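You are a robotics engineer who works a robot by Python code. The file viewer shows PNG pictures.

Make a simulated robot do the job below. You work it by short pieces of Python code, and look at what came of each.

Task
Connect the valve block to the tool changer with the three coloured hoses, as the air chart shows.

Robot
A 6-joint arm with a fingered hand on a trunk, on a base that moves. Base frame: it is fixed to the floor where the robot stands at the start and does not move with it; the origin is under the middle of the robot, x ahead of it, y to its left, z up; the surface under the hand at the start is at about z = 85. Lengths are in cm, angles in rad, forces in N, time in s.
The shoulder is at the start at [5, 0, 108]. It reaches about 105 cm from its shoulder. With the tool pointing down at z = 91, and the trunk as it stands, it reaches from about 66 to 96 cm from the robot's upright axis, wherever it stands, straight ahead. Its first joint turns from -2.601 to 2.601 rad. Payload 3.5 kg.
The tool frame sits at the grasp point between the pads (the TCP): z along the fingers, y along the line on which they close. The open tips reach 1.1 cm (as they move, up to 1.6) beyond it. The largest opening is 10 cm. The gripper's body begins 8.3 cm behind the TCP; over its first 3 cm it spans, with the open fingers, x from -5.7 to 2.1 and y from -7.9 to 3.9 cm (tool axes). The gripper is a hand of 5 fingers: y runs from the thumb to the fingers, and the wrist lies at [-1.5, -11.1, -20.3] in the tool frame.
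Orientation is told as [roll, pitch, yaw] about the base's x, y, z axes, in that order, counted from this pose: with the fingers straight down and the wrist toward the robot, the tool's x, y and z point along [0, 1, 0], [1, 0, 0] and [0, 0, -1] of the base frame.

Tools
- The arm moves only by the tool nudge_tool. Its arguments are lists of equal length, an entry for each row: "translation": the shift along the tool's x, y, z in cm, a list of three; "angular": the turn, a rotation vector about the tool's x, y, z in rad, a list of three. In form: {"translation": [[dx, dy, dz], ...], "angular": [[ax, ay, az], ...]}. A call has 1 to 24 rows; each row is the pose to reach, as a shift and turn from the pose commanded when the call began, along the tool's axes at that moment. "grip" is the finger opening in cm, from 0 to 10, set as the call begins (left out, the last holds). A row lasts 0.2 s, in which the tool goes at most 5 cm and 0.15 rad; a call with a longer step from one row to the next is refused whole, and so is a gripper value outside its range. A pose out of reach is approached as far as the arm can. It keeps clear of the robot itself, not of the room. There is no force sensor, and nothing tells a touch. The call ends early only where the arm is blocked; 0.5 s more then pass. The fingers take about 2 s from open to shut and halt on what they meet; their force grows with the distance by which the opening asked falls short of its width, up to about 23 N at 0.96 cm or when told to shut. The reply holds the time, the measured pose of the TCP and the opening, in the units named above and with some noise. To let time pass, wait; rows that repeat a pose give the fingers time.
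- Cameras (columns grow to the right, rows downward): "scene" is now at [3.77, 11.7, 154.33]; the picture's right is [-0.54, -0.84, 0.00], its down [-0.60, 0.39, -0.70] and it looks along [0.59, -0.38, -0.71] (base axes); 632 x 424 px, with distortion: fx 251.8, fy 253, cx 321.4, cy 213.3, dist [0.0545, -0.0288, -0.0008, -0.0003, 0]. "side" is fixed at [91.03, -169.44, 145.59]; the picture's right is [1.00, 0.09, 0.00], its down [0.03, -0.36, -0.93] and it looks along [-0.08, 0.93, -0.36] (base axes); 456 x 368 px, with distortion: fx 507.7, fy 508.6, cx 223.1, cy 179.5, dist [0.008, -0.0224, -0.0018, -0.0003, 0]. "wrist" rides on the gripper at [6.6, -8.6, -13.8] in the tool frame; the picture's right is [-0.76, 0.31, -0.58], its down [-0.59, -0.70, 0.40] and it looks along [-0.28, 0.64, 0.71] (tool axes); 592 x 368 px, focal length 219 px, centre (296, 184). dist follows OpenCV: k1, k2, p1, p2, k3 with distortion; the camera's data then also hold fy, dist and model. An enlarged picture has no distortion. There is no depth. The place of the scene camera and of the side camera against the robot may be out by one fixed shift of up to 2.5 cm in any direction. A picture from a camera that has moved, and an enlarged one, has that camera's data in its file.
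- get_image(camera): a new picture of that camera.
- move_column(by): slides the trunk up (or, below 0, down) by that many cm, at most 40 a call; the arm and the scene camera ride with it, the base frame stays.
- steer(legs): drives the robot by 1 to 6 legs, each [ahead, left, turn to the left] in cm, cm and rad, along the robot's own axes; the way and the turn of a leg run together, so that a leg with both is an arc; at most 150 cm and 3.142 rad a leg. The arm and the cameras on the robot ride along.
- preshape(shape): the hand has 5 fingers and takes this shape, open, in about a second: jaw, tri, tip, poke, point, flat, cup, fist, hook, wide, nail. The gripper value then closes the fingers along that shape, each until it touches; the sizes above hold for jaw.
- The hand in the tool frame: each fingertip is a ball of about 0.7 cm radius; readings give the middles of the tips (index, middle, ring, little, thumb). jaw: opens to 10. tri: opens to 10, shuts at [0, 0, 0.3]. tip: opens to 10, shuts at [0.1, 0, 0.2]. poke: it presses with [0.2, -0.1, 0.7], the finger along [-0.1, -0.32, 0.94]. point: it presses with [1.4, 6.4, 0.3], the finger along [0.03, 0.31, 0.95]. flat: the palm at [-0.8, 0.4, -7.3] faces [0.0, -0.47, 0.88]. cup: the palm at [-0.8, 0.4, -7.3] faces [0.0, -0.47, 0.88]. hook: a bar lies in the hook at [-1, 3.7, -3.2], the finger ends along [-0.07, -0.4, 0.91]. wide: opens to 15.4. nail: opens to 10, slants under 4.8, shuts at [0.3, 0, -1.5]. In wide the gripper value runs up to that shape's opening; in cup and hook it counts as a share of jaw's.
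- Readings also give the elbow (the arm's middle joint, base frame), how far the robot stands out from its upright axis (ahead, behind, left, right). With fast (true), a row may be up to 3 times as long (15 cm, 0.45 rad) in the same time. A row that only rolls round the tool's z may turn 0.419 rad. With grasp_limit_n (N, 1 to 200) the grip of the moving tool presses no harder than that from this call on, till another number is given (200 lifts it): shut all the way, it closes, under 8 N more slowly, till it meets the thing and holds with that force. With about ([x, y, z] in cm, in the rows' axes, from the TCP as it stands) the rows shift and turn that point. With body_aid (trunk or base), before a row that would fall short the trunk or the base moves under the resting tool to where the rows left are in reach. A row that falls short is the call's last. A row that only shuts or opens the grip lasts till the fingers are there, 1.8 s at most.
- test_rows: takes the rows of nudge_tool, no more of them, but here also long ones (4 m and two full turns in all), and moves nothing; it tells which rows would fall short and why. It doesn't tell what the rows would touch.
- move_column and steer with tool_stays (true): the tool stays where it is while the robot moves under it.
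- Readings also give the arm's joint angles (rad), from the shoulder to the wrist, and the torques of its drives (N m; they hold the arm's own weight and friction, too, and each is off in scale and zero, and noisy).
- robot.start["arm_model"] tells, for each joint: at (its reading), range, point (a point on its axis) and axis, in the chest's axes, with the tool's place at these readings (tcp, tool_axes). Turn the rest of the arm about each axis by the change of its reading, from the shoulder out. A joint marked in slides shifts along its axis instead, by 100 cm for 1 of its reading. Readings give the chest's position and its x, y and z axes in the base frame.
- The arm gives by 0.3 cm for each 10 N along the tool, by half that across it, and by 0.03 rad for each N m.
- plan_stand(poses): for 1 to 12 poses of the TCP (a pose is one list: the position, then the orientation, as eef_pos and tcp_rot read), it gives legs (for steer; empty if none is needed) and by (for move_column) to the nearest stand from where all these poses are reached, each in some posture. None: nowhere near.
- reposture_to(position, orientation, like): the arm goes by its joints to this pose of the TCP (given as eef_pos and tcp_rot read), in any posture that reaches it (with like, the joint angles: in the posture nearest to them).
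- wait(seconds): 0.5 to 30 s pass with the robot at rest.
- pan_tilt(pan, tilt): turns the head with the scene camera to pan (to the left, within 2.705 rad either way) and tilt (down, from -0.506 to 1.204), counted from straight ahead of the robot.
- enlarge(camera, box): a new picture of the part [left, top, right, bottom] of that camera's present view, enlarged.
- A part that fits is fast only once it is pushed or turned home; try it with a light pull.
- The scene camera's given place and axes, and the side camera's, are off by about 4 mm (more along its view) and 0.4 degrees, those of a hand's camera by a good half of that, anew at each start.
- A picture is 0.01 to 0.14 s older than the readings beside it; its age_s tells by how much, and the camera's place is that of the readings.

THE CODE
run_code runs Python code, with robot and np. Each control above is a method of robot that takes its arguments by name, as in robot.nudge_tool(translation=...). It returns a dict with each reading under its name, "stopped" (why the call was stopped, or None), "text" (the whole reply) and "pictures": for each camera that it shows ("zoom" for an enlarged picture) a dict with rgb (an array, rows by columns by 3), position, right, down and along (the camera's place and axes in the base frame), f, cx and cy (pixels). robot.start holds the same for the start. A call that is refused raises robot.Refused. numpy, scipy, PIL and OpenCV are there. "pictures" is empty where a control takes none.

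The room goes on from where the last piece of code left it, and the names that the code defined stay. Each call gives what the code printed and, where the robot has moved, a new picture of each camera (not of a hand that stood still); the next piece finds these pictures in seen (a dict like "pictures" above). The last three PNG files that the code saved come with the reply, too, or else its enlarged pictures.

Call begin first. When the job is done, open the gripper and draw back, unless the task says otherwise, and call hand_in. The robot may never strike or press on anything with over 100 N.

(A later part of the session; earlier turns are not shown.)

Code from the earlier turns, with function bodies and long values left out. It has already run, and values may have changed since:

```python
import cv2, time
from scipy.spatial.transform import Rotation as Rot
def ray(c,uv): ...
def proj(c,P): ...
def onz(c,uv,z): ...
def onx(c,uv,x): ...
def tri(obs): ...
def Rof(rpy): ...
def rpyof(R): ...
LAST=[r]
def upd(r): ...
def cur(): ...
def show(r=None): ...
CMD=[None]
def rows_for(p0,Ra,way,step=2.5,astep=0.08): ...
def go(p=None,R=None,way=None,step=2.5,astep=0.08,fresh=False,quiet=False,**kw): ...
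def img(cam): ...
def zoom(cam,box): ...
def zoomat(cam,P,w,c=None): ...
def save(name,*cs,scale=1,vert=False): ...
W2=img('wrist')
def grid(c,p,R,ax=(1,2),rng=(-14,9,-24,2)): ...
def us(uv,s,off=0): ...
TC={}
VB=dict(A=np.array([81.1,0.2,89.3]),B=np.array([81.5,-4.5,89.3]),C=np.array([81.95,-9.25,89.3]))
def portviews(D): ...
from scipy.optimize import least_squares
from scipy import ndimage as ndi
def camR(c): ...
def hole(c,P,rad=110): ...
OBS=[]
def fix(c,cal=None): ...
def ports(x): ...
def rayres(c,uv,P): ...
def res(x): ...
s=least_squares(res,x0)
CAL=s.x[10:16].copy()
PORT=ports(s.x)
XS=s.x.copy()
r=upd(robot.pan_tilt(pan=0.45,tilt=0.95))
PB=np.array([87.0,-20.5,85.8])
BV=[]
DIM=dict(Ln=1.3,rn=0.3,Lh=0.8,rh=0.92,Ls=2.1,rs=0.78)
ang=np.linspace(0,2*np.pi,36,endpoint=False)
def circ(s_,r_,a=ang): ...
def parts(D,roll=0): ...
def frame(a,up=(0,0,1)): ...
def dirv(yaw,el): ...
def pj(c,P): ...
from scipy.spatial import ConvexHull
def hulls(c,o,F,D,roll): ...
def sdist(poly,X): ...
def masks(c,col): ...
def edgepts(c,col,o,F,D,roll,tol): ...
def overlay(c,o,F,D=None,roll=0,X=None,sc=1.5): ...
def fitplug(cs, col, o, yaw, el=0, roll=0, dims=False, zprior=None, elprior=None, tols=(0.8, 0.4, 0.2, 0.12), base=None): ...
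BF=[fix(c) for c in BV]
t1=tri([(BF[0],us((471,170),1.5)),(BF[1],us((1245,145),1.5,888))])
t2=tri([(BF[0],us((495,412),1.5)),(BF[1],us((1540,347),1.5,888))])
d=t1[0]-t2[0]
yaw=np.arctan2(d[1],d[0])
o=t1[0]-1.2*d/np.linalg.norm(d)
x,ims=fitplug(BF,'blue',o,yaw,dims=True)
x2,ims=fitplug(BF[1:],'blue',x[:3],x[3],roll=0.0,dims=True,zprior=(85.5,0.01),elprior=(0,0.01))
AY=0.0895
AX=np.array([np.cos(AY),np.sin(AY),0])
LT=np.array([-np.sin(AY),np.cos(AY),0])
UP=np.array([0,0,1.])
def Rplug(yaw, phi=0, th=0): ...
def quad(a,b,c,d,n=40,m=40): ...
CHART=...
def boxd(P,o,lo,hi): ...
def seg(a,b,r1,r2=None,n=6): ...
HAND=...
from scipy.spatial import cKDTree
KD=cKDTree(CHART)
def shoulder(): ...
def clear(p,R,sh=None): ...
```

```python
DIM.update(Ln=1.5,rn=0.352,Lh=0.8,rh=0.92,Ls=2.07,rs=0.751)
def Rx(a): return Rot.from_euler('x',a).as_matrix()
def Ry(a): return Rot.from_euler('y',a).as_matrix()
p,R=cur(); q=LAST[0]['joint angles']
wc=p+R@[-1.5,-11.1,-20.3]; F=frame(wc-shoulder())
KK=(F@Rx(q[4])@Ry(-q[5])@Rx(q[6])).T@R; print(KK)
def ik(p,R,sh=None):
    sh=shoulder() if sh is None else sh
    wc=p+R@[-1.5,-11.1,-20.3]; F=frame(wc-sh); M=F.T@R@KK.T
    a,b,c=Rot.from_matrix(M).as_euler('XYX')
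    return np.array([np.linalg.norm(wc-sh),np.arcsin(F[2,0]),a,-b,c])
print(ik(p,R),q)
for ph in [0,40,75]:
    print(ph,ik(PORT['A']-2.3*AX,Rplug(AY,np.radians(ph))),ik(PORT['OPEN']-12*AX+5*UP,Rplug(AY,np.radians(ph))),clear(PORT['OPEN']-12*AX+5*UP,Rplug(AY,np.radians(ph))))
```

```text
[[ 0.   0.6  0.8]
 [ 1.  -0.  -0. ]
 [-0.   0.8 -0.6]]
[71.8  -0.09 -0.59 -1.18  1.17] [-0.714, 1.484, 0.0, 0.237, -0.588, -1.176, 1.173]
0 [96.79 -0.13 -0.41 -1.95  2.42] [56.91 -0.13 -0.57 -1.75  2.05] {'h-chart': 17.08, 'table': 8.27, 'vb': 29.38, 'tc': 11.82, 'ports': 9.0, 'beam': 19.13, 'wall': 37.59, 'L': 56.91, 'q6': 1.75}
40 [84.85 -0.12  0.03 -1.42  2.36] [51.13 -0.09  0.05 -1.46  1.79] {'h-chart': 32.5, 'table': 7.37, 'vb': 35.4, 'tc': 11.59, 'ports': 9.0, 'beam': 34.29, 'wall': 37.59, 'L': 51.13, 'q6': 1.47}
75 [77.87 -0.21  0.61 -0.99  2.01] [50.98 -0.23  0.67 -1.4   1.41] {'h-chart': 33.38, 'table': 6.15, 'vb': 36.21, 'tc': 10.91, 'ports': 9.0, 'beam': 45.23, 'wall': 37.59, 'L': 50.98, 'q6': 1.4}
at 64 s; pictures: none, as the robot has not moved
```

```python
def checkpath(way,p0=None,verbose=True):
    p0,Ra=(CMD[0] or cur()) if p0 is None else p0
    T,A=rows_for(p0,Ra,way,1.5,0.06); m={}; Q=[]
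    for t,a_ in zip(T,A):
        for k,v in clear(t,a_).items():
            if k not in('L','q6'): m[k]=min(m.get(k,99),v)
        Q.append(ik(t,a_))
    Q=np.array(Q)
    if verbose: print(m,'\n L,el,q5,q6,q7 min',Q.min(0),'max',Q.max(0))
    ok=Q[:,0].min()>48.5 and Q[:,0].max()<80.8 and np.abs(Q[:,3]).max()<1.97 and np.abs(Q[:,4]).max()<2.95 and np.abs(Q[:,2]).max()<2.8
    return m,ok
def safego(way,minc=0.8,skip=(),**kw):
    m,ok=checkpath(way)
    bad={k:v for k,v in m.items() if v<minc and k not in skip}
    if bad or not ok: raise Exception(('path refused by my check',bad,ok))
    return go(way=way,**kw)
def addviews(D):
    w=img('wrist'); out=[]
    for n in D:
        z=zoomat('wrist',PORT[n],99,fix(w)); h=hole(z,PORT[n])
        u,v=proj(fix(z),PORT[n]); im=np.array(z['rgb']).copy(); cv2.drawMarker(im,(int(u),int(v)),(255,0,0),0,12)
        if h: OBS.append((n,z,h)); print(n,rayres(fix(z),h,PORT[n]))
        else: print('miss',n)
        u=int(np.clip(u,100,492)); v=int(np.clip(v,100,268)); out.append(im[v-100:v+100,u-100:u+100])
    return np.hstack(out)
o=[]
P0=PORT['OPEN']-14*AX+5*UP
safego([(np.array([82,-32,99.]),Rplug(1.2)),(np.array([73,-46,98.]),Rplug(0.5)),(P0,Rplug(AY+0.2,0))]); o.append(addviews(TC))
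safego([(P0+[0,2,0],Rplug(AY+0.2,0.7))]); o.append(addviews(TC))
safego([(P0+[0,4,0],Rplug(AY,1.3))]); o.append(addviews(TC))
save('a',*o,vert=True,scale=1.3)
```

```text
{'h-chart': 6.32, 'table': 8.27, 'vb': 12.01, 'tc': 6.58, 'ports': 9.0, 'beam': 6.83, 'wall': 26.59} 
 L,el,q5,q6,q7 min [53.04 -0.14 -0.65 -1.65  1.17] max [70.57 -0.04 -0.59 -1.18  1.91]
t 70.0 pos [71.05, -49.38, 94.32] rot [-0.001, 0.005, -1.276] gap 2.95 q [-0.602, 1.438, 0.0, 0.051, -0.604, -1.649, 1.904] stop None
BLOW [-0.18  0.1  -0.11]
OPEN [-0.15  0.1  -0.12]
CLOSE [-0.12  0.07 -0.12]
{'h-chart': 18.92, 'table': 7.36, 'vb': 30.15, 'tc': 12.09, 'ports': 9.0, 'beam': 21.39, 'wall': 39.09} 
 L,el,q5,q6,q7 min [50.75 -0.12 -0.56 -1.63  1.63] max [52.75 -0.08  0.05 -1.47  1.9 ]
t 72.9 pos [71.06, -47.31, 94.41] rot [0.002, 0.704, -1.284] gap 2.95 q [-0.339, 1.478, 0.0, 0.028, 0.059, -1.473, 1.625] stop None
BLOW [-0.03 -0.09 -0.03]
OPEN [-0.02 -0.08 -0.01]
CLOSE [-0.01 -0.08  0.01]
{'h-chart': 29.7, 'table': 6.19, 'vb': 33.34, 'tc': 11.04, 'ports': 9.0, 'beam': 33.63, 'wall': 38.86} 
 L,el,q5,q6,q7 min [49.47 -0.23  0.11 -1.46  1.48] max [50.57 -0.1   0.67 -1.34  1.62]
t 75.6 pos [70.95, -45.37, 94.28] rot [-0.016, 1.302, -1.5] gap 2.95 q [-0.147, 1.34, 0.0, 0.016, 0.674, -1.353, 1.484] stop None
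BLOW [-0.13 -0.27 -0.24]
OPEN [-0.14 -0.28 -0.18]
miss CLOSE
at 76 s; pictures: scene, wrist, side, a.png
```

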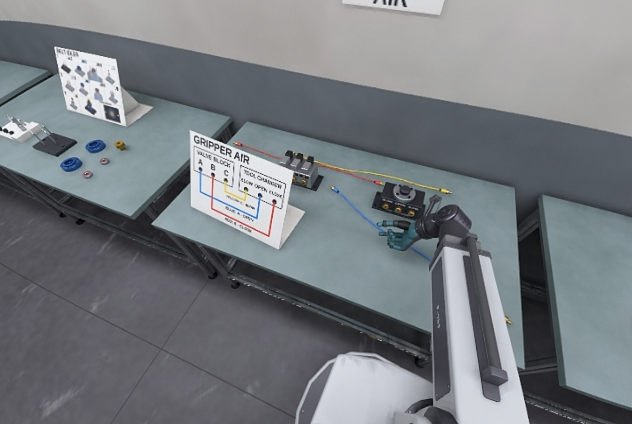

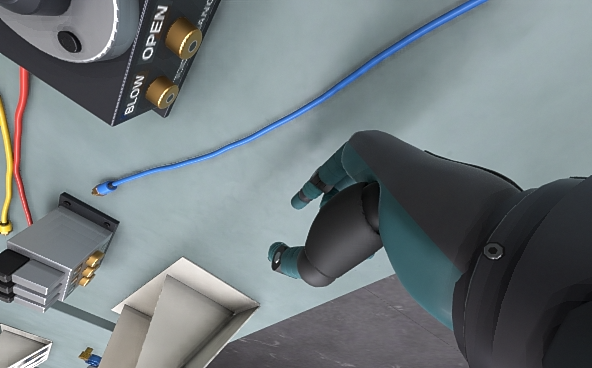

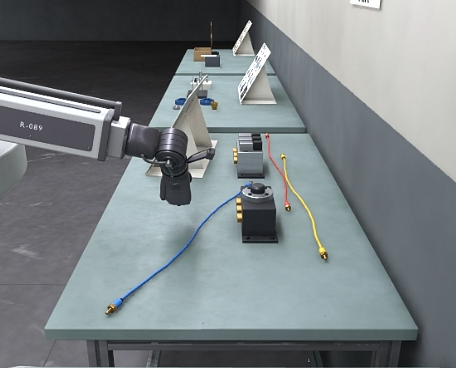

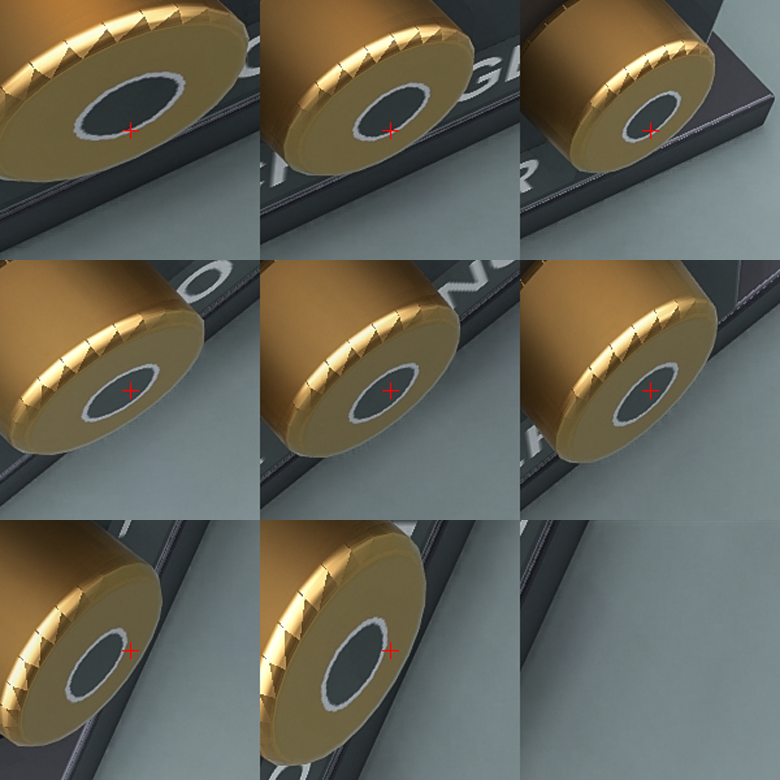

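```python
o=addviews(VB); save('a',o,scale=1.5)
def refit():
    global CAL,PORT,XS
    s=least_squares(res,XS); XS=s.x.copy(); CAL=s.x[10:16].copy(); PORT=ports(s.x)
    print(np.round(s.x,4).tolist(),s.cost)
    e=res(s.x)[:3*len(OBS)].reshape(-1,3)*0.1
    print([(n,round(float(np.linalg.norm(k)),2)) for (n,_,_),k in zip(OBS,e)])
    print('sd',np.round(np.sqrt(np.diag(np.linalg.inv(s.jac.T@s.jac))),4).tolist())
refit()
BF=[fix(c) for c in BV]
xb,ims=fitplug(BF,'blue',x[:3],x[3])
save('b',*ims)
```

```text
miss A
miss B
miss C
[84.8594, -48.2186, 89.4871, 80.9635, -4.5189, 89.4899, 0.0888, 0.09, 4.7511, 4.7514, -0.0147, -0.236, -0.2544, 0.0073, 0.004, -0.002] 11.238006370261987
[('BLOW', 0.05), ('BLOW', 0.05), ('BLOW', 0.08), ('BLOW', 0.08), ('BLOW', 0.11), ('OPEN', 0.05), ('OPEN', 0.07), ('OPEN', 0.09), ('OPEN', 0.08), ('OPEN', 0.11), ('CLOSE', 0.05), ('CLOSE', 0.08), ('CLOSE', 0.11), ('CLOSE', 0.09), ('CLOSE', 0.1), ('A', 0.03), ('A', 0.03), ('B', 0.03), ('B', 0.03), ('C', 0.02), ('C', 0.03), ('BLOW', 0.1), ('OPEN', 0.09), ('CLOSE', 0.08), ('BLOW', 0.05), ('OPEN', 0.05), ('CLOSE', 0.06), ('BLOW', 0.06), ('OPEN', 0.05)]
sd [0.0467, 0.0446, 0.0765, 0.0844, 0.1233, 0.1176, 0.0064, 0.0089, 0.0332, 0.0481, 0.0796, 0.0939, 0.0849, 0.0023, 0.0018, 0.0032]
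fit [87.584, -20.051, 85.793, 1.223, 0.013, 1.299] med res cm 0.018 [165, 214]
at 78 s; pictures: a.png, b.png
```

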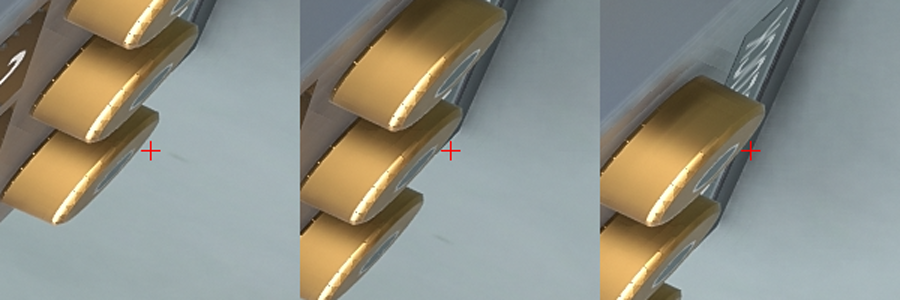

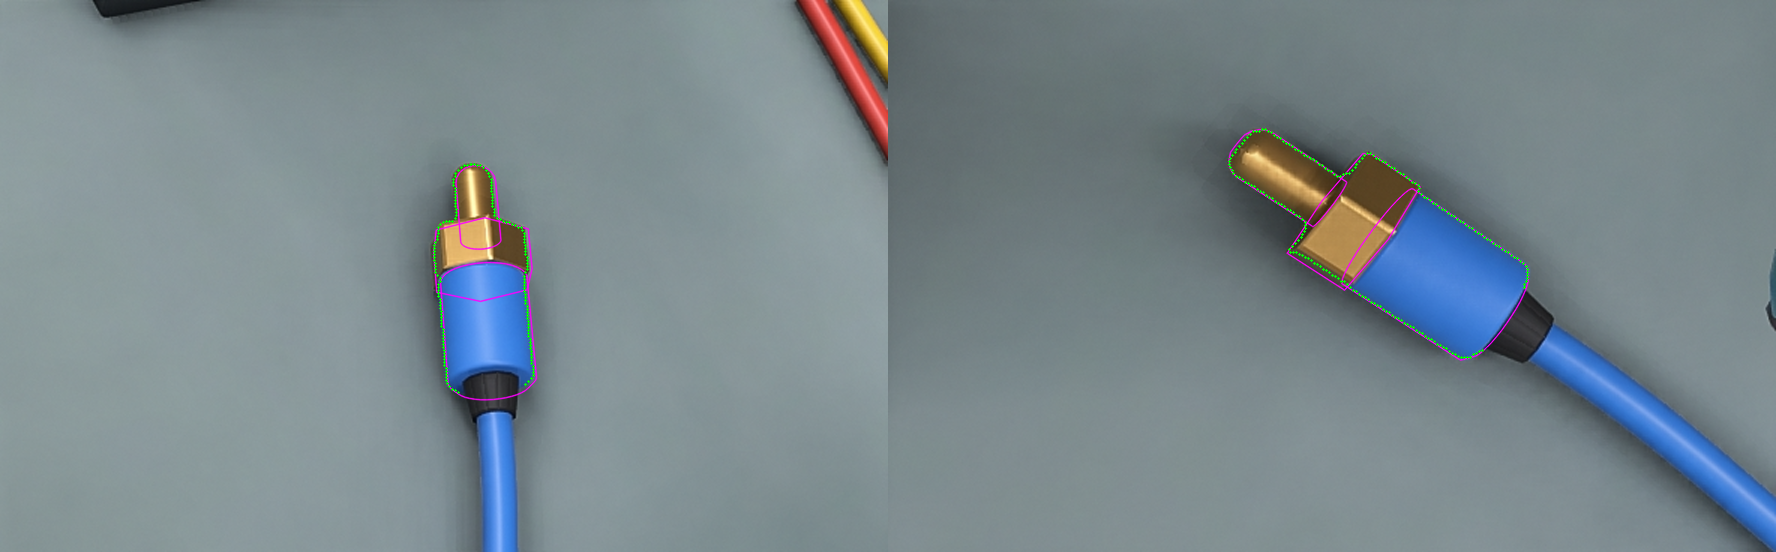

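```python
SG=2.15; TH=-0.02
def pickpose(x,h=0,sg=None,phi=0):
    a=dirv(x[3],0); R=Rplug(x[3],phi,TH)
    p=np.array([x[0],x[1],85.78])-a*(sg or SG)-R@[0.03,0,0.33]
    return p+[0,0,h],R
pp,Rp=pickpose(xb,4)
safego([(np.array([73,-44,97.]),Rplug(0.3,0.3)),(np.array([80,-30,97.]),Rplug(1.0)),(pp,Rp)],grip=3.4)
print(LAST[0]['fingertips'])
z=fix(zoomat('wrist',xb[:3]-dirv(xb[3],0),120))
xb2,ims=fitplug([z],'blue',xb[:3],xb[3],roll=xb[5],zprior=(85.79,0.01),elprior=(0,0.01))
p,R=cur(); im=ims[0]
for t in np.array(LAST[0]['fingertips'])[[0,4]]:
    P=p+R@t; u,v=(proj(z,P)+.5)*1.5; cv2.circle(im,(int(u),int(v)),int(1.5*0.7*z['f']/((P-z['position'])@z['along'])),(255,255,0),1)
save('a',im)
```

```text
{'h-chart': 2.79, 'table': 4.26, 'vb': 6.7, 'tc': 7.41, 'ports': 9.0, 'beam': 4.22, 'wall': 26.8} 
 L,el,q5,q6,q7 min [49.59 -0.21 -0.64 -1.62  1.29] max [72.91 -0.04  0.61 -1.15  1.83]
t 87.1 pos [86.97, -22.06, 90.24] rot [0.018, 0.003, -0.352] gap 2.93 q [-0.747, 1.417, 0.0, 0.25, -0.614, -1.159, 1.29] stop None
[[0.0, 2.42, 0.31], [-0.87, -1.11, -3.17], [-2.43, -1.61, -4.12], [-3.34, -1.59, -4.9], [-0.04, -2.57, 0.3]]
fit [87.624, -20.077, 85.79, 1.221, 0.0, 1.23] med res cm 0.004 [226]
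at 87 s; pictures: scene, wrist, side, a.png
```

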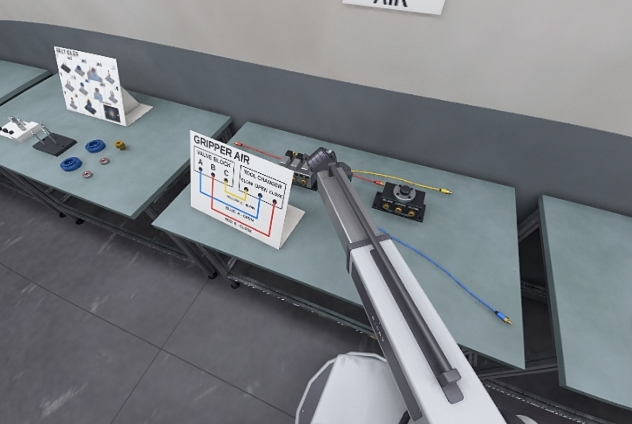

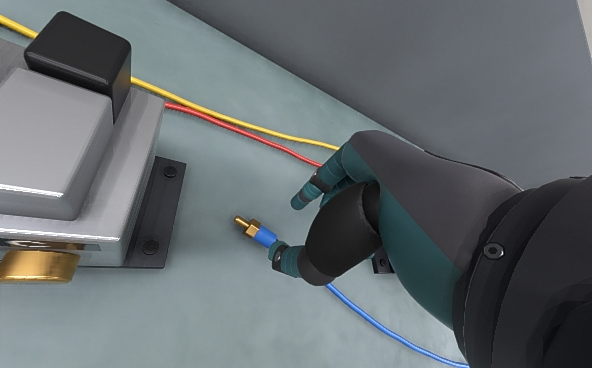

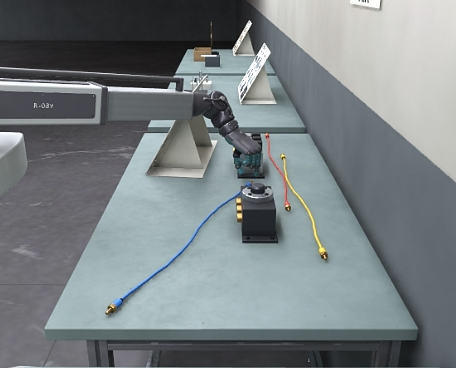

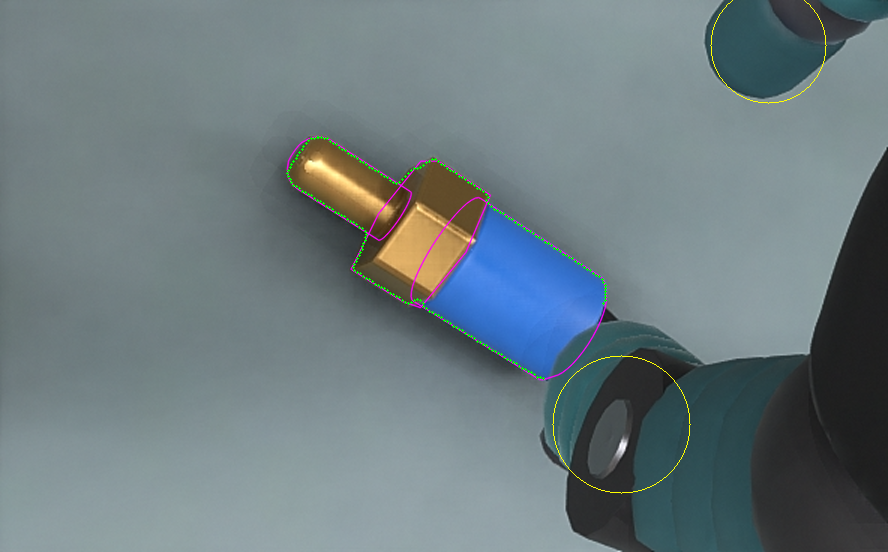

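```python
pp,Rp=pickpose(xb2,0)
safego([(pp+[0,0,1.5],Rp),(pp,Rp)],skip=('table',),step=1.0)
z0=fix(zoomat('wrist',pp+Rp@[1.2,0,0.3],130))
go(grip=0,grasp_limit_n=5); upd(robot.wait(seconds=1)); print(LAST[0]['fingertips'],LAST[0]['finger_gap'])
z1=fix(zoomat('wrist',pp+Rp@[1.2,0,0.3],130))
go(grip=0,grasp_limit_n=200); upd(robot.wait(seconds=1)); print(LAST[0]['text'])
z2=fix(zoomat('wrist',pp+Rp@[1.2,0,0.3],130))
save('a',z0,z1,z2)
```

```text
{'h-chart': 3.48, 'table': 0.26, 'vb': 3.23, 'tc': 10.99, 'ports': 8.25, 'beam': 4.39, 'wall': 26.77} 
 L,el,q5,q6,q7 min [73.06 -0.21 -0.63 -1.14  1.3 ] max [73.59 -0.17 -0.62 -1.11  1.33]
t 88.6 pos [86.91, -22.18, 86.22] rot [0.018, 0.001, -0.352] gap 2.93 q [-0.745, 1.363, 0.0, 0.257, -0.63, -1.114, 1.325] stop None
t 90.3 pos [87.0, -22.18, 86.25] rot [0.018, 0.001, -0.352] gap 2.11 q [-0.745, 1.365, 0.0, 0.257, -0.63, -1.115, 1.325] stop None
[[0.08, 1.3, 0.31], [-0.87, -1.56, -4.59], [-2.34, -1.88, -5.34], [-3.12, -1.74, -6.09], [-0.03, -1.37, 0.29]] 2.05
t 91.9 pos [87.0, -22.17, 86.25] rot [0.018, 0.001, -0.352] gap 0.86 q [-0.745, 1.365, 0.0, 0.257, -0.63, -1.115, 1.325] stop None
t: 92.9
eef_pos: [87.0, -22.18, 86.25]
tcp_rot: [0.018, 0.001, -0.352]
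finger_gap: 0.83
shape: tip
fingertips: [[0.23, 1.22, 0.27], [-0.79, -1.55, -4.73], [-2.34, -1.89, -5.51], [-3.23, -1.65, -6.21], [0.03, -1.07, 0.26]]
joint angles: [-0.745, 1.365, 0.0, 0.257, -0.63, -1.115, 1.325]
joint torques: [2.22, 21.8, -0.27, -5.61, -1.01, 0.41, -0.02]
elbow: [68.99, -26.7, 108.63]
trunk travel left (down, up): [-71.2, -0.2]
robot x, y, heading: [18.27, -69.69, 0.003]
stands out: [73.2, 33.3, 58.5, 31.0]
chest position: [18.29, -69.39, 121.7]
chest axes: [[1.0, 0.0074, 0.0006], [-0.0074, 1.0, -0.0017], [-0.0007, 0.0017, 1.0]]
head pan, tilt: [0.45, 0.948]
at 93 s; pictures: scene, wrist, side, a.png
```

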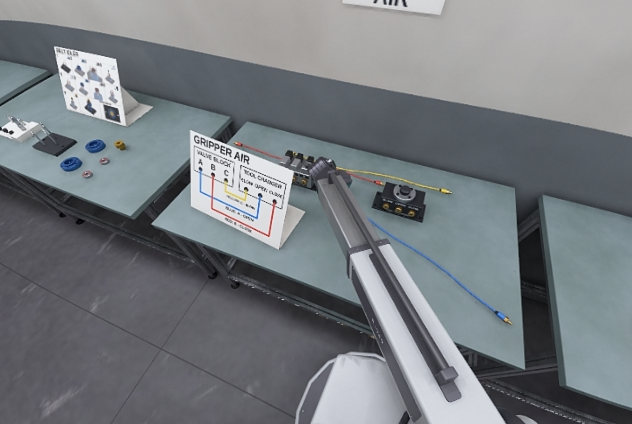

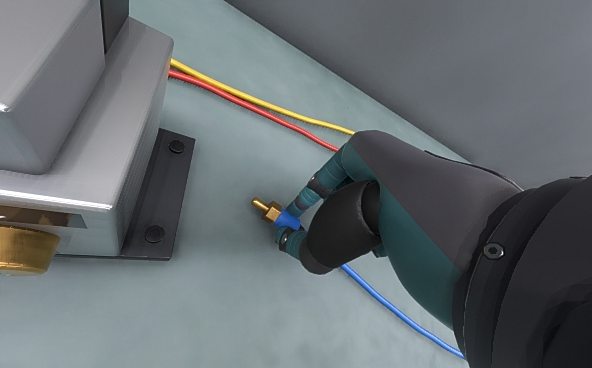

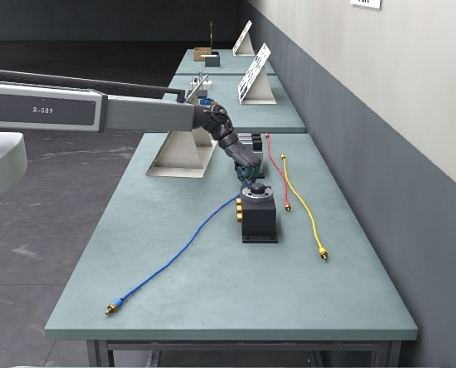

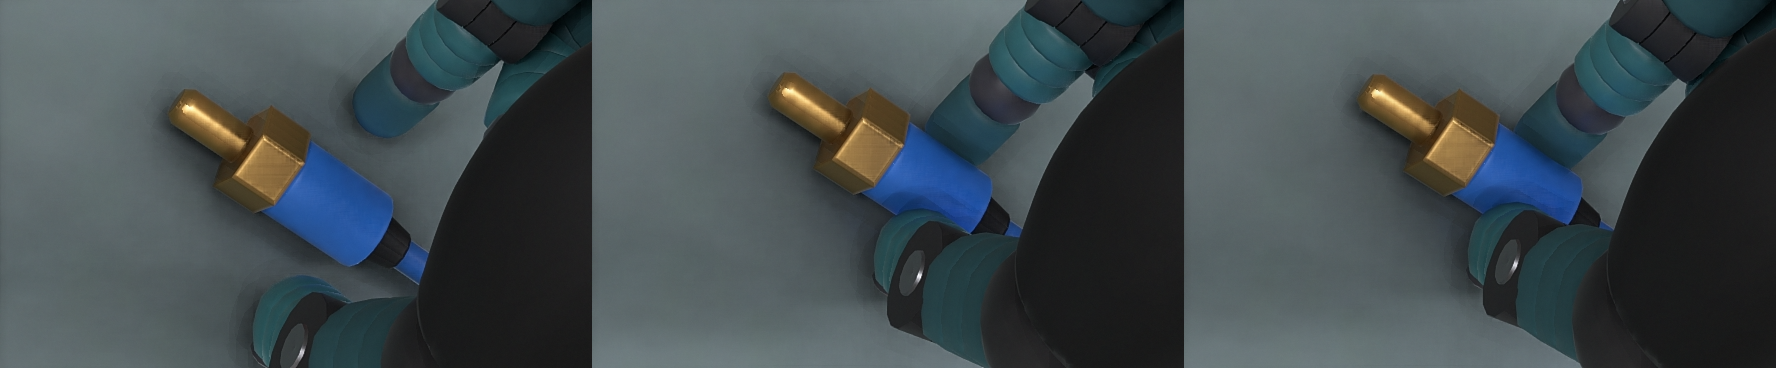

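```python
def inhand(col,x0=None,extra=(),**kw):
    p,R=cur(); z=fix(zoomat('wrist',p+R@[1.6,0,0.3],99))
    # plug frame: hand frame flipped so that z is 'up'
    base=(p,R@np.diag([1,-1,-1.]))
    x0=np.array([SG,0,-0.33,0,0,0]) if x0 is None else x0
    x,ims=fitplug([z]+list(extra),col,x0[:3],x0[3],x0[4],x0[5],base=base,**kw)
    return x,ims,z
xh,ims0,_=inhand('blue',np.array([SG,0,-0.4,0,0,1.23]))
safego([(pp+[0,0,6],Rp)],skip=('table',),step=1.5)
xh,ims1,_=inhand('blue',xh)
safego([(np.array([80,-28,97.]),Rplug(0.7,0.2)),(np.array([77,-28,97.]),Rplug(AY,0.3))],step=2)
xh,ims2,zw=inhand('blue',xh)
print(LAST[0]['fingertips'])
p,R=cur()
zs=zoomat('side',p+[-1,0,0],76); zc_=zoomat('scene',p,105)
save('a',ims0[0],ims1[0],ims2[0],scale=0.7); save('b',zs,zc_,scale=1.5)
```

```text
fit [2.316, -0.14, -0.711, 0.006, -0.057, 1.173] med res cm 0.006 [167]
{'h-chart': 3.3, 'table': 1.76, 'vb': 4.46, 'tc': 11.59, 'ports': 9.0, 'beam': 4.41, 'wall': 26.77} 
 L,el,q5,q6,q7 min [72.58 -0.19 -0.63 -1.17  1.28] max [73.3  -0.13 -0.61 -1.12  1.31]
t 94.0 pos [86.92, -22.32, 92.32] rot [0.02, 0.002, -0.352] gap 0.83 q [-0.745, 1.445, 0.0, 0.246, -0.607, -1.18, 1.272] stop None
fit [2.192, -0.351, -0.863, 0.001, -0.052, 1.21] med res cm 0.006 [238]
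{'h-chart': 3.47, 'table': 6.77, 'vb': 8.64, 'tc': 10.57, 'ports': 9.0, 'beam': 4.43, 'wall': 27.39} 
 L,el,q5,q6,q7 min [68.6  -0.12 -0.6  -1.74  1.31] max [72.19 -0.03 -0.28 -1.21  2.19]
t 97.4 pos [77.12, -28.02, 97.21] rot [-0.003, 0.302, -1.486] gap 0.82 q [-0.716, 1.545, 0.0, 0.211, -0.276, -1.747, 2.185] stop None
fit [2.178, -0.329, -0.943, -0.016, -0.072, 1.229] med res cm 0.007 [263]
[[0.23, 1.22, 0.27], [-0.82, -1.52, -4.84], [-2.34, -1.89, -5.51], [-3.23, -1.65, -6.21], [0.03, -1.24, 0.27]]
at 98 s; pictures: scene, wrist, side, a.png, b.png
```

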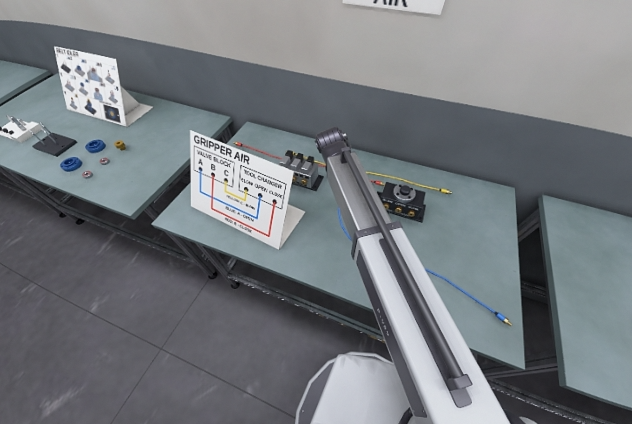

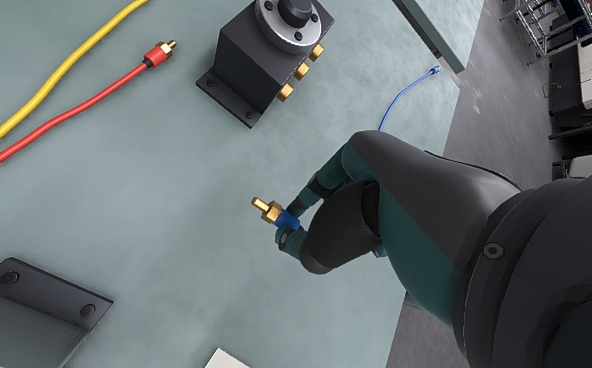

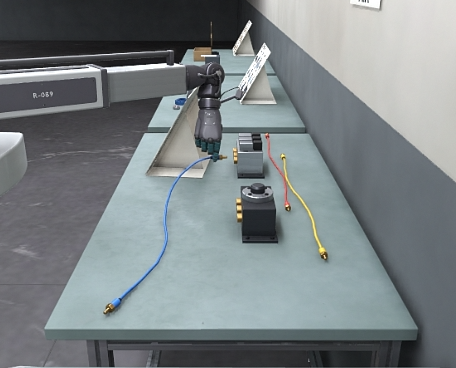

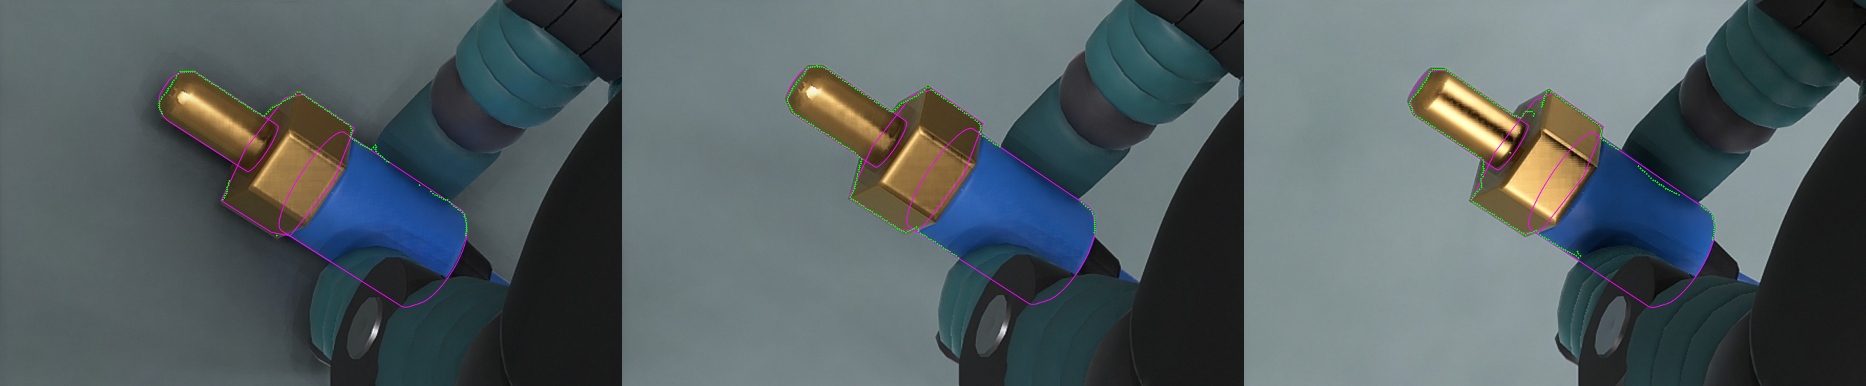

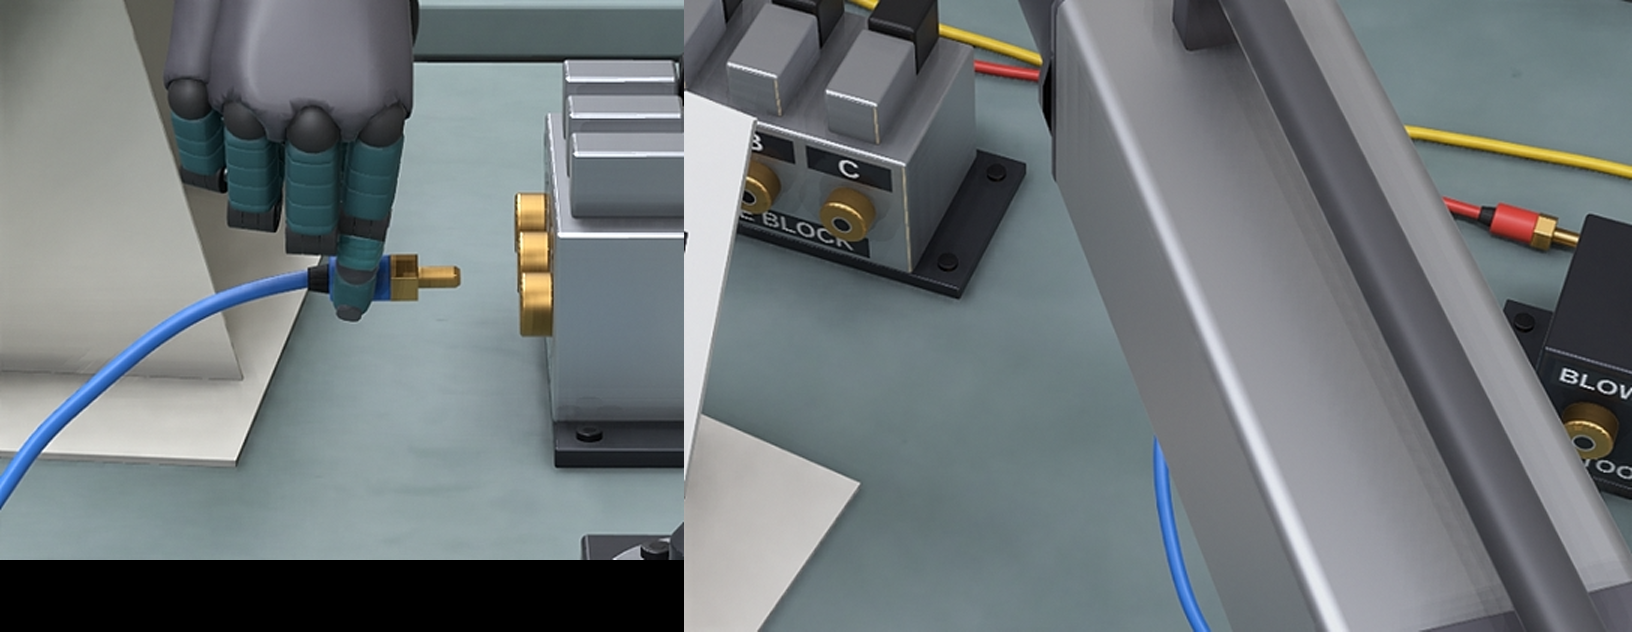

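```python
FL=np.diag([1,-1,-1.])
DATA=[]
def grab():
    p,R=cur()
    zw=zoomat('wrist',p+R@[1.6,0,0.3],99); zs=zoomat('side',p+R@[1.5,0,0.3]+[-1,0,0],76)
    return dict(p=p,R=R,w=zw,s=zs,cmd=CMD[0])
DATA.append(grab())
for P_,R_ in [([77,-36,94.],Rplug(AY,0.0)),([76,-45,93.],Rplug(AY,1.2)),([76,-30,92.],Rplug(AY,1.3)),([78,-30,93.],Rplug(-0.25,0.6))]:
    safego([(np.array(P_),R_)],step=2); DATA.append(grab())
SP1=zoomat('side',PORT['OPEN']+[-1,0,0],76); SP2=zoomat('side',PORT['B']+[-1,0,0],76)
save('a',*[d['s'] for d in DATA[1:]]); save('b',SP1,SP2,scale=2)
save('c',*[d['w'] for d in DATA[1:]],scale=0.75)
```

```text
{'h-chart': 6.11, 'table': 8.15, 'vb': 16.08, 'tc': 7.68, 'ports': 8.67, 'beam': 7.0, 'wall': 31.75} 
 L,el,q5,q6,q7 min [68.12 -0.11 -0.53 -1.83  2.15] max [69.   -0.04 -0.32 -1.76  2.18]
t 99.3 pos [77.05, -35.76, 94.12] rot [0.0, 0.001, -1.479] gap 0.82 q [-0.705, 1.464, 0.0, 0.202, -0.531, -1.838, 2.149] stop None
{'h-chart': 7.64, 'table': 5.43, 'vb': 18.69, 'tc': 7.13, 'ports': 6.69, 'beam': 8.81, 'wall': 32.43} 
 L,el,q5,q6,q7 min [54.46 -0.2  -0.49 -1.8   1.54] max [67.02 -0.08  0.57 -1.35  2.14]
t 102.6 pos [76.17, -44.96, 93.29] rot [-0.009, 1.201, -1.492] gap 0.82 q [-0.171, 1.372, 0.0, 0.066, 0.567, -1.356, 1.545] stop None
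{'h-chart': 14.88, 'table': 4.06, 'vb': 17.0, 'tc': 5.81, 'ports': 5.57, 'beam': 27.63, 'wall': 32.8} 
 L,el,q5,q6,q7 min [54.79 -0.23  0.58 -1.33  1.55] max [59.01 -0.21  0.67 -1.19  1.68]
t 104.7 pos [75.93, -30.09, 92.35] rot [0.006, 1.303, -1.474] gap 0.8 q [-0.398, 1.34, 0.0, 0.108, 0.675, -1.197, 1.676] stop None
{'h-chart': 12.89, 'table': 4.34, 'vb': 15.93, 'tc': 6.49, 'ports': 7.14, 'beam': 13.95, 'wall': 31.4} 
 L,el,q5,q6,q7 min [58.97 -0.22 -0.03 -1.52  1.75] max [64.96 -0.09  0.61 -1.19  2.44]
t 107.1 pos [77.94, -30.03, 93.19] rot [-0.003, 0.605, -1.822] gap 0.8 q [-0.611, 1.487, 0.0, 0.169, -0.026, -1.52, 2.44] stop None
at 107 s; pictures: scene, wrist, side, a.png, b.png, c.png
```

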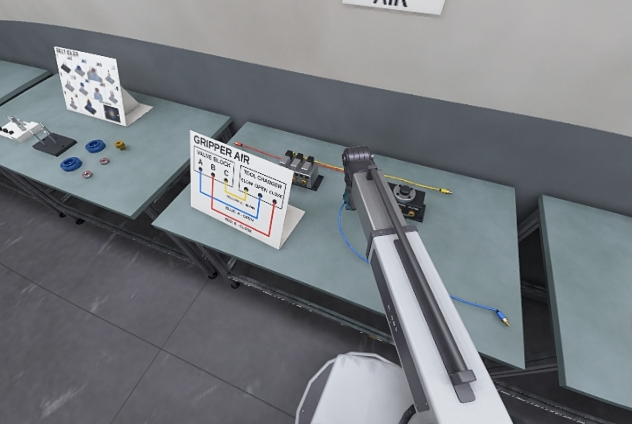

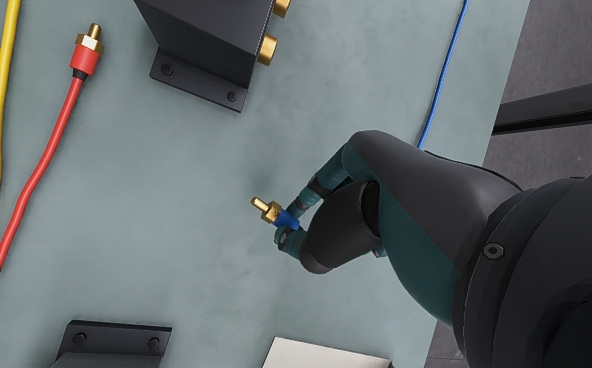

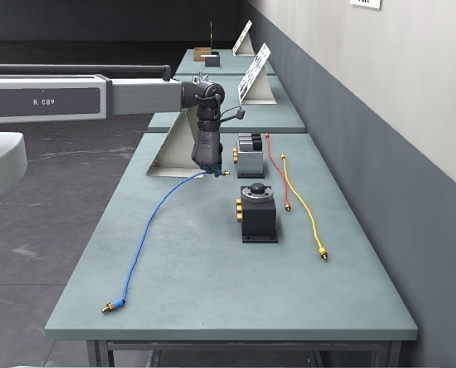

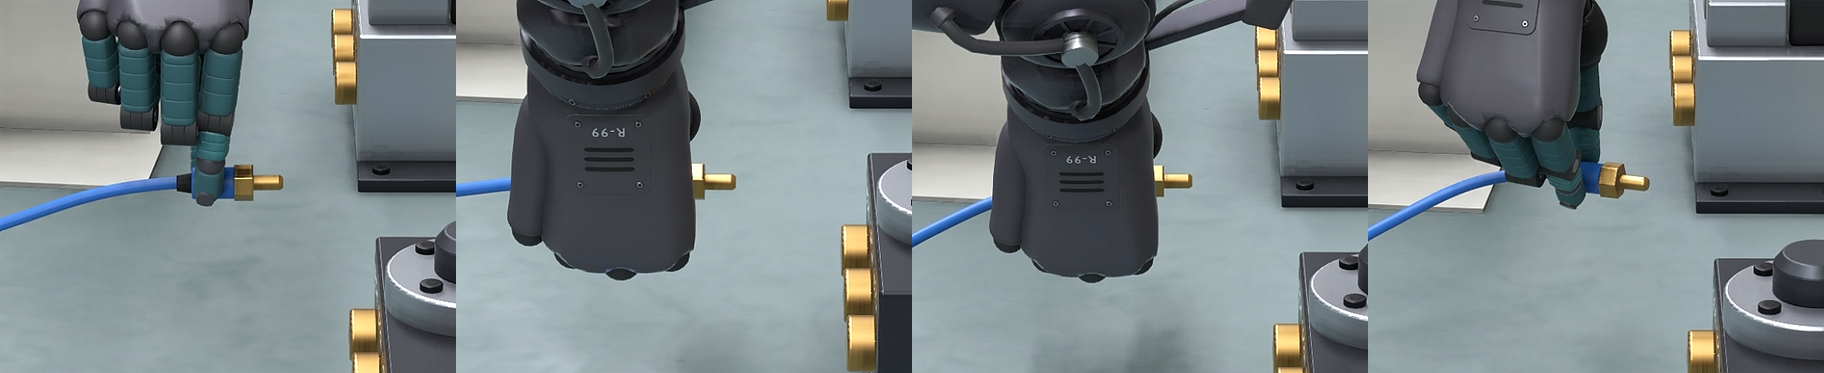

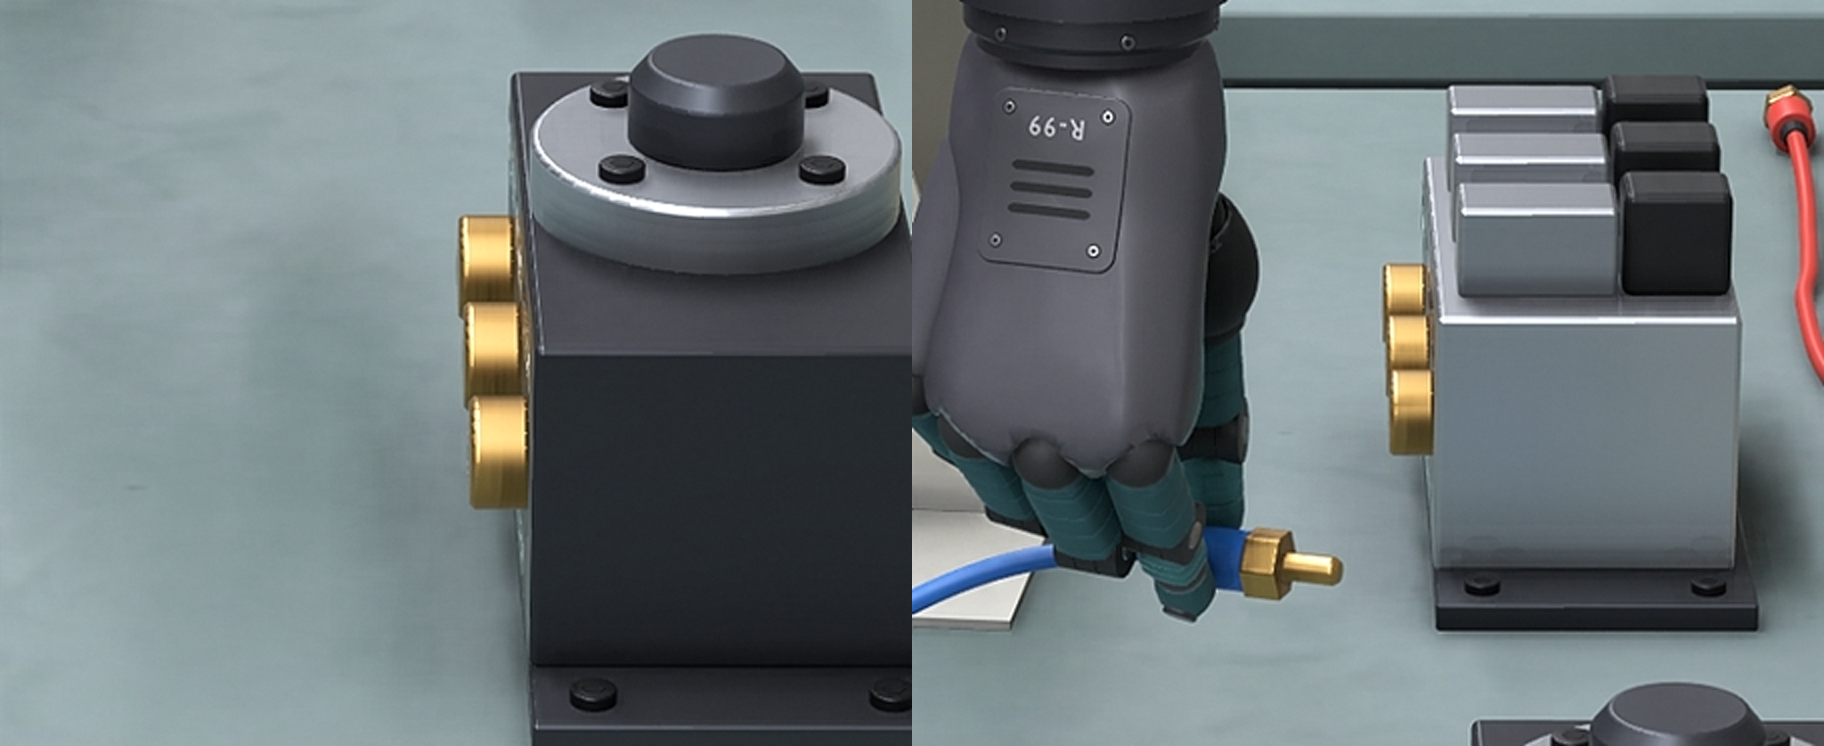

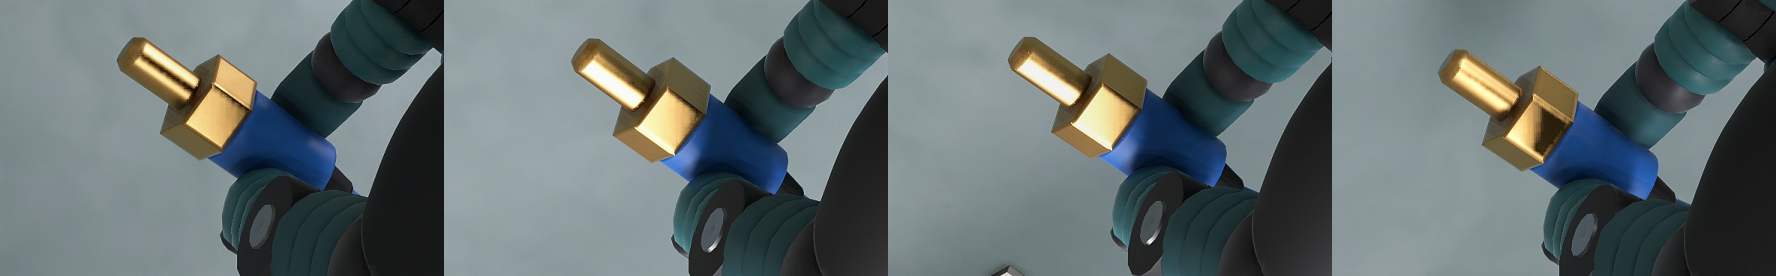

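```python
SCAL=np.array([1.0,0,0,0,0,0.])
def fixs(c,cal=None):
    cal=SCAL if cal is None else cal
    d=dict(c); d['position']=np.array(c['position'])+cal[:3]
    d['right'],d['down'],d['along']=(Rot.from_rotvec(cal[3:6]).as_matrix()@camR(c)).T
    return d
PD=[1.3,1.25]
FP=np.stack([AX,LT,UP],1)
def portpts(P,pd=None):
    rp,Lp=pd or PD
    return P+np.vstack([circ(0,rp-0.1),circ(0.1,rp),circ(Lp,rp)])@FP.T
def hull2(c,P):
    q=pj(c,P); return q[ConvexHull(q).vertices]
def brassedges(c,ex=None):
    brass,_,finger=masks(c,'blue')
    M=ndi.binary_opening(ndi.binary_fill_holes(ndi.binary_closing(brass,iterations=2)),iterations=1)
    cs,_=cv2.findContours(M.astype(np.uint8),cv2.RETR_LIST,cv2.CHAIN_APPROX_NONE)
    X=np.vstack([k[:,0] for k in cs]).astype(float); h_,w_=M.shape
    return X[(X[:,0]>1)&(X[:,1]>1)&(X[:,0]<w_-2)&(X[:,1]<h_-2)]
def nearpts(X,Hs,tol):
    d=np.min([sdist(h,X) for h in Hs],0); return X[np.abs(d)<tol]
def drawh(c,Hs,X=None,sc=2):
    im=cv2.resize(np.array(c['rgb'],np.uint8),None,fx=sc,fy=sc,interpolation=cv2.INTER_CUBIC)
    for h in Hs: cv2.polylines(im,[np.round(((h+0.5)*sc-0.5)*8).astype(np.int32)],True,(255,0,255),1,cv2.LINE_AA,3)
    if X is not None:
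        for u,v in X: cv2.circle(im,(int((u+.5)*sc),int((v+.5)*sc)),1,(0,255,0),-1)
    return im
def handpose(d,x): return d['p']+d['R']@FL@x[:3], d['R']@FL@frame(dirv(x[3],x[4]))
# keypoint start: port fronts and nipple tips
kp=[(SP1,PORT['CLOSE'],us((471,452),2)),(SP2,PORT['C'],us((1391,412),2,912)),(SP1,PORT['BLOW']+[0,0,1.3]+0.1*AX,us((462,216),2))]
def r0(c): return np.r_[np.concatenate([pj(fixs(k,np.r_[c,0,0,0]),P[None])[0]-uv for k,P,uv in kp]),c[1]/1.0]
s0=least_squares(r0,[1,0,0]); print(s0.x,s0.fun)
X_=np.r_[s0.x,0,0,0, 2.3,0,-0.4,0,0,1.22, 1.3,1.25]
items=[]
for d in DATA[:4]: items+=[('w',d),('s',d)]
items+=[('p',(SP1,TC)),('p',(SP2,VB))]
def model(it,X_):
    k,d=it
    if k=='p':
        c=fixs(d[0],X_[:6]); return c,[hull2(c,portpts(PORT[n],list(X_[12:14]))) for n in d[1]],PORT[list(d[1])[1]]
    c=d['w'] if k=='w' else fixs(d['s'],X_[:6]); c=fix(c) if k=='w' else c
    o,F=handpose(d,X_[6:12]); return c,hulls(c,o,F,DIM,X_[11]),o
for tol in [0.6,0.3,0.2]:
    E=[]
    for it in items:
        c,Hs,o=model(it,X_); k=c['f']/((o-c['position'])@c['along'])
        if it[0]=='p': X=nearpts(brassedges(c),Hs,tol*k)[::2]
        else: X,_=edgepts(c,'blue',*handpose(it[1],X_[6:12]),DIM,X_[11],tol); X=X[::3] if it[0]=='w' else X
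        E.append((X,k))
    def rs(X_):
        out=[(np.min([sdist(h,X) for h in model(it,X_)[1]],0)+0.5)/k/0.04 for it,(X,k) in zip(items,E)]
        return np.concatenate(out+[np.tile(X_[3:6]/0.007,6),np.full(6,X_[1]/1.5)])
    s_=least_squares(rs,X_,loss='soft_l1',max_nfev=25); X_=s_.x; print(np.round(X_,4).tolist(),np.median(np.abs(s_.fun))*0.04)
ims=[drawh(*model(it,X_)[:2],E[i][0]) for i,it in enumerate(items)]
save('a',*[ims[i][230:530,400:750] for i in (1,3,5,7)],scale=1.3); save('b',ims[8],ims[9]); save('c',*[ims[i] for i in (0,2,4,6)],scale=0.4)
```

```text
[ 0.63  0.87 -0.76] [ 0.44 -0.23 -2.26  0.65  1.36 -0.3   0.87]
[1.04, 1.9992, -1.5943, 0.0019, 0.0017, 0.0031, 2.2907, -0.2189, -0.491, -0.0237, -0.0013, 1.4744, 1.1637, 1.2534] 0.053313282826652014
[0.769, 3.1009, -2.6906, 0.0062, -0.0023, 0.0034, 2.2728, -0.2695, -0.5564, -0.0166, 0.006, 1.4891, 1.1542, 1.2333] 0.04816659094326521
[0.7663, 3.1054, -2.6921, 0.0062, -0.0024, 0.0034, 2.2691, -0.27, -0.554, -0.0204, 0.0083, 1.4783, 1.1537, 1.2343] 0.04689560055391137
at 107 s; pictures: a.png, b.png, c.png
```

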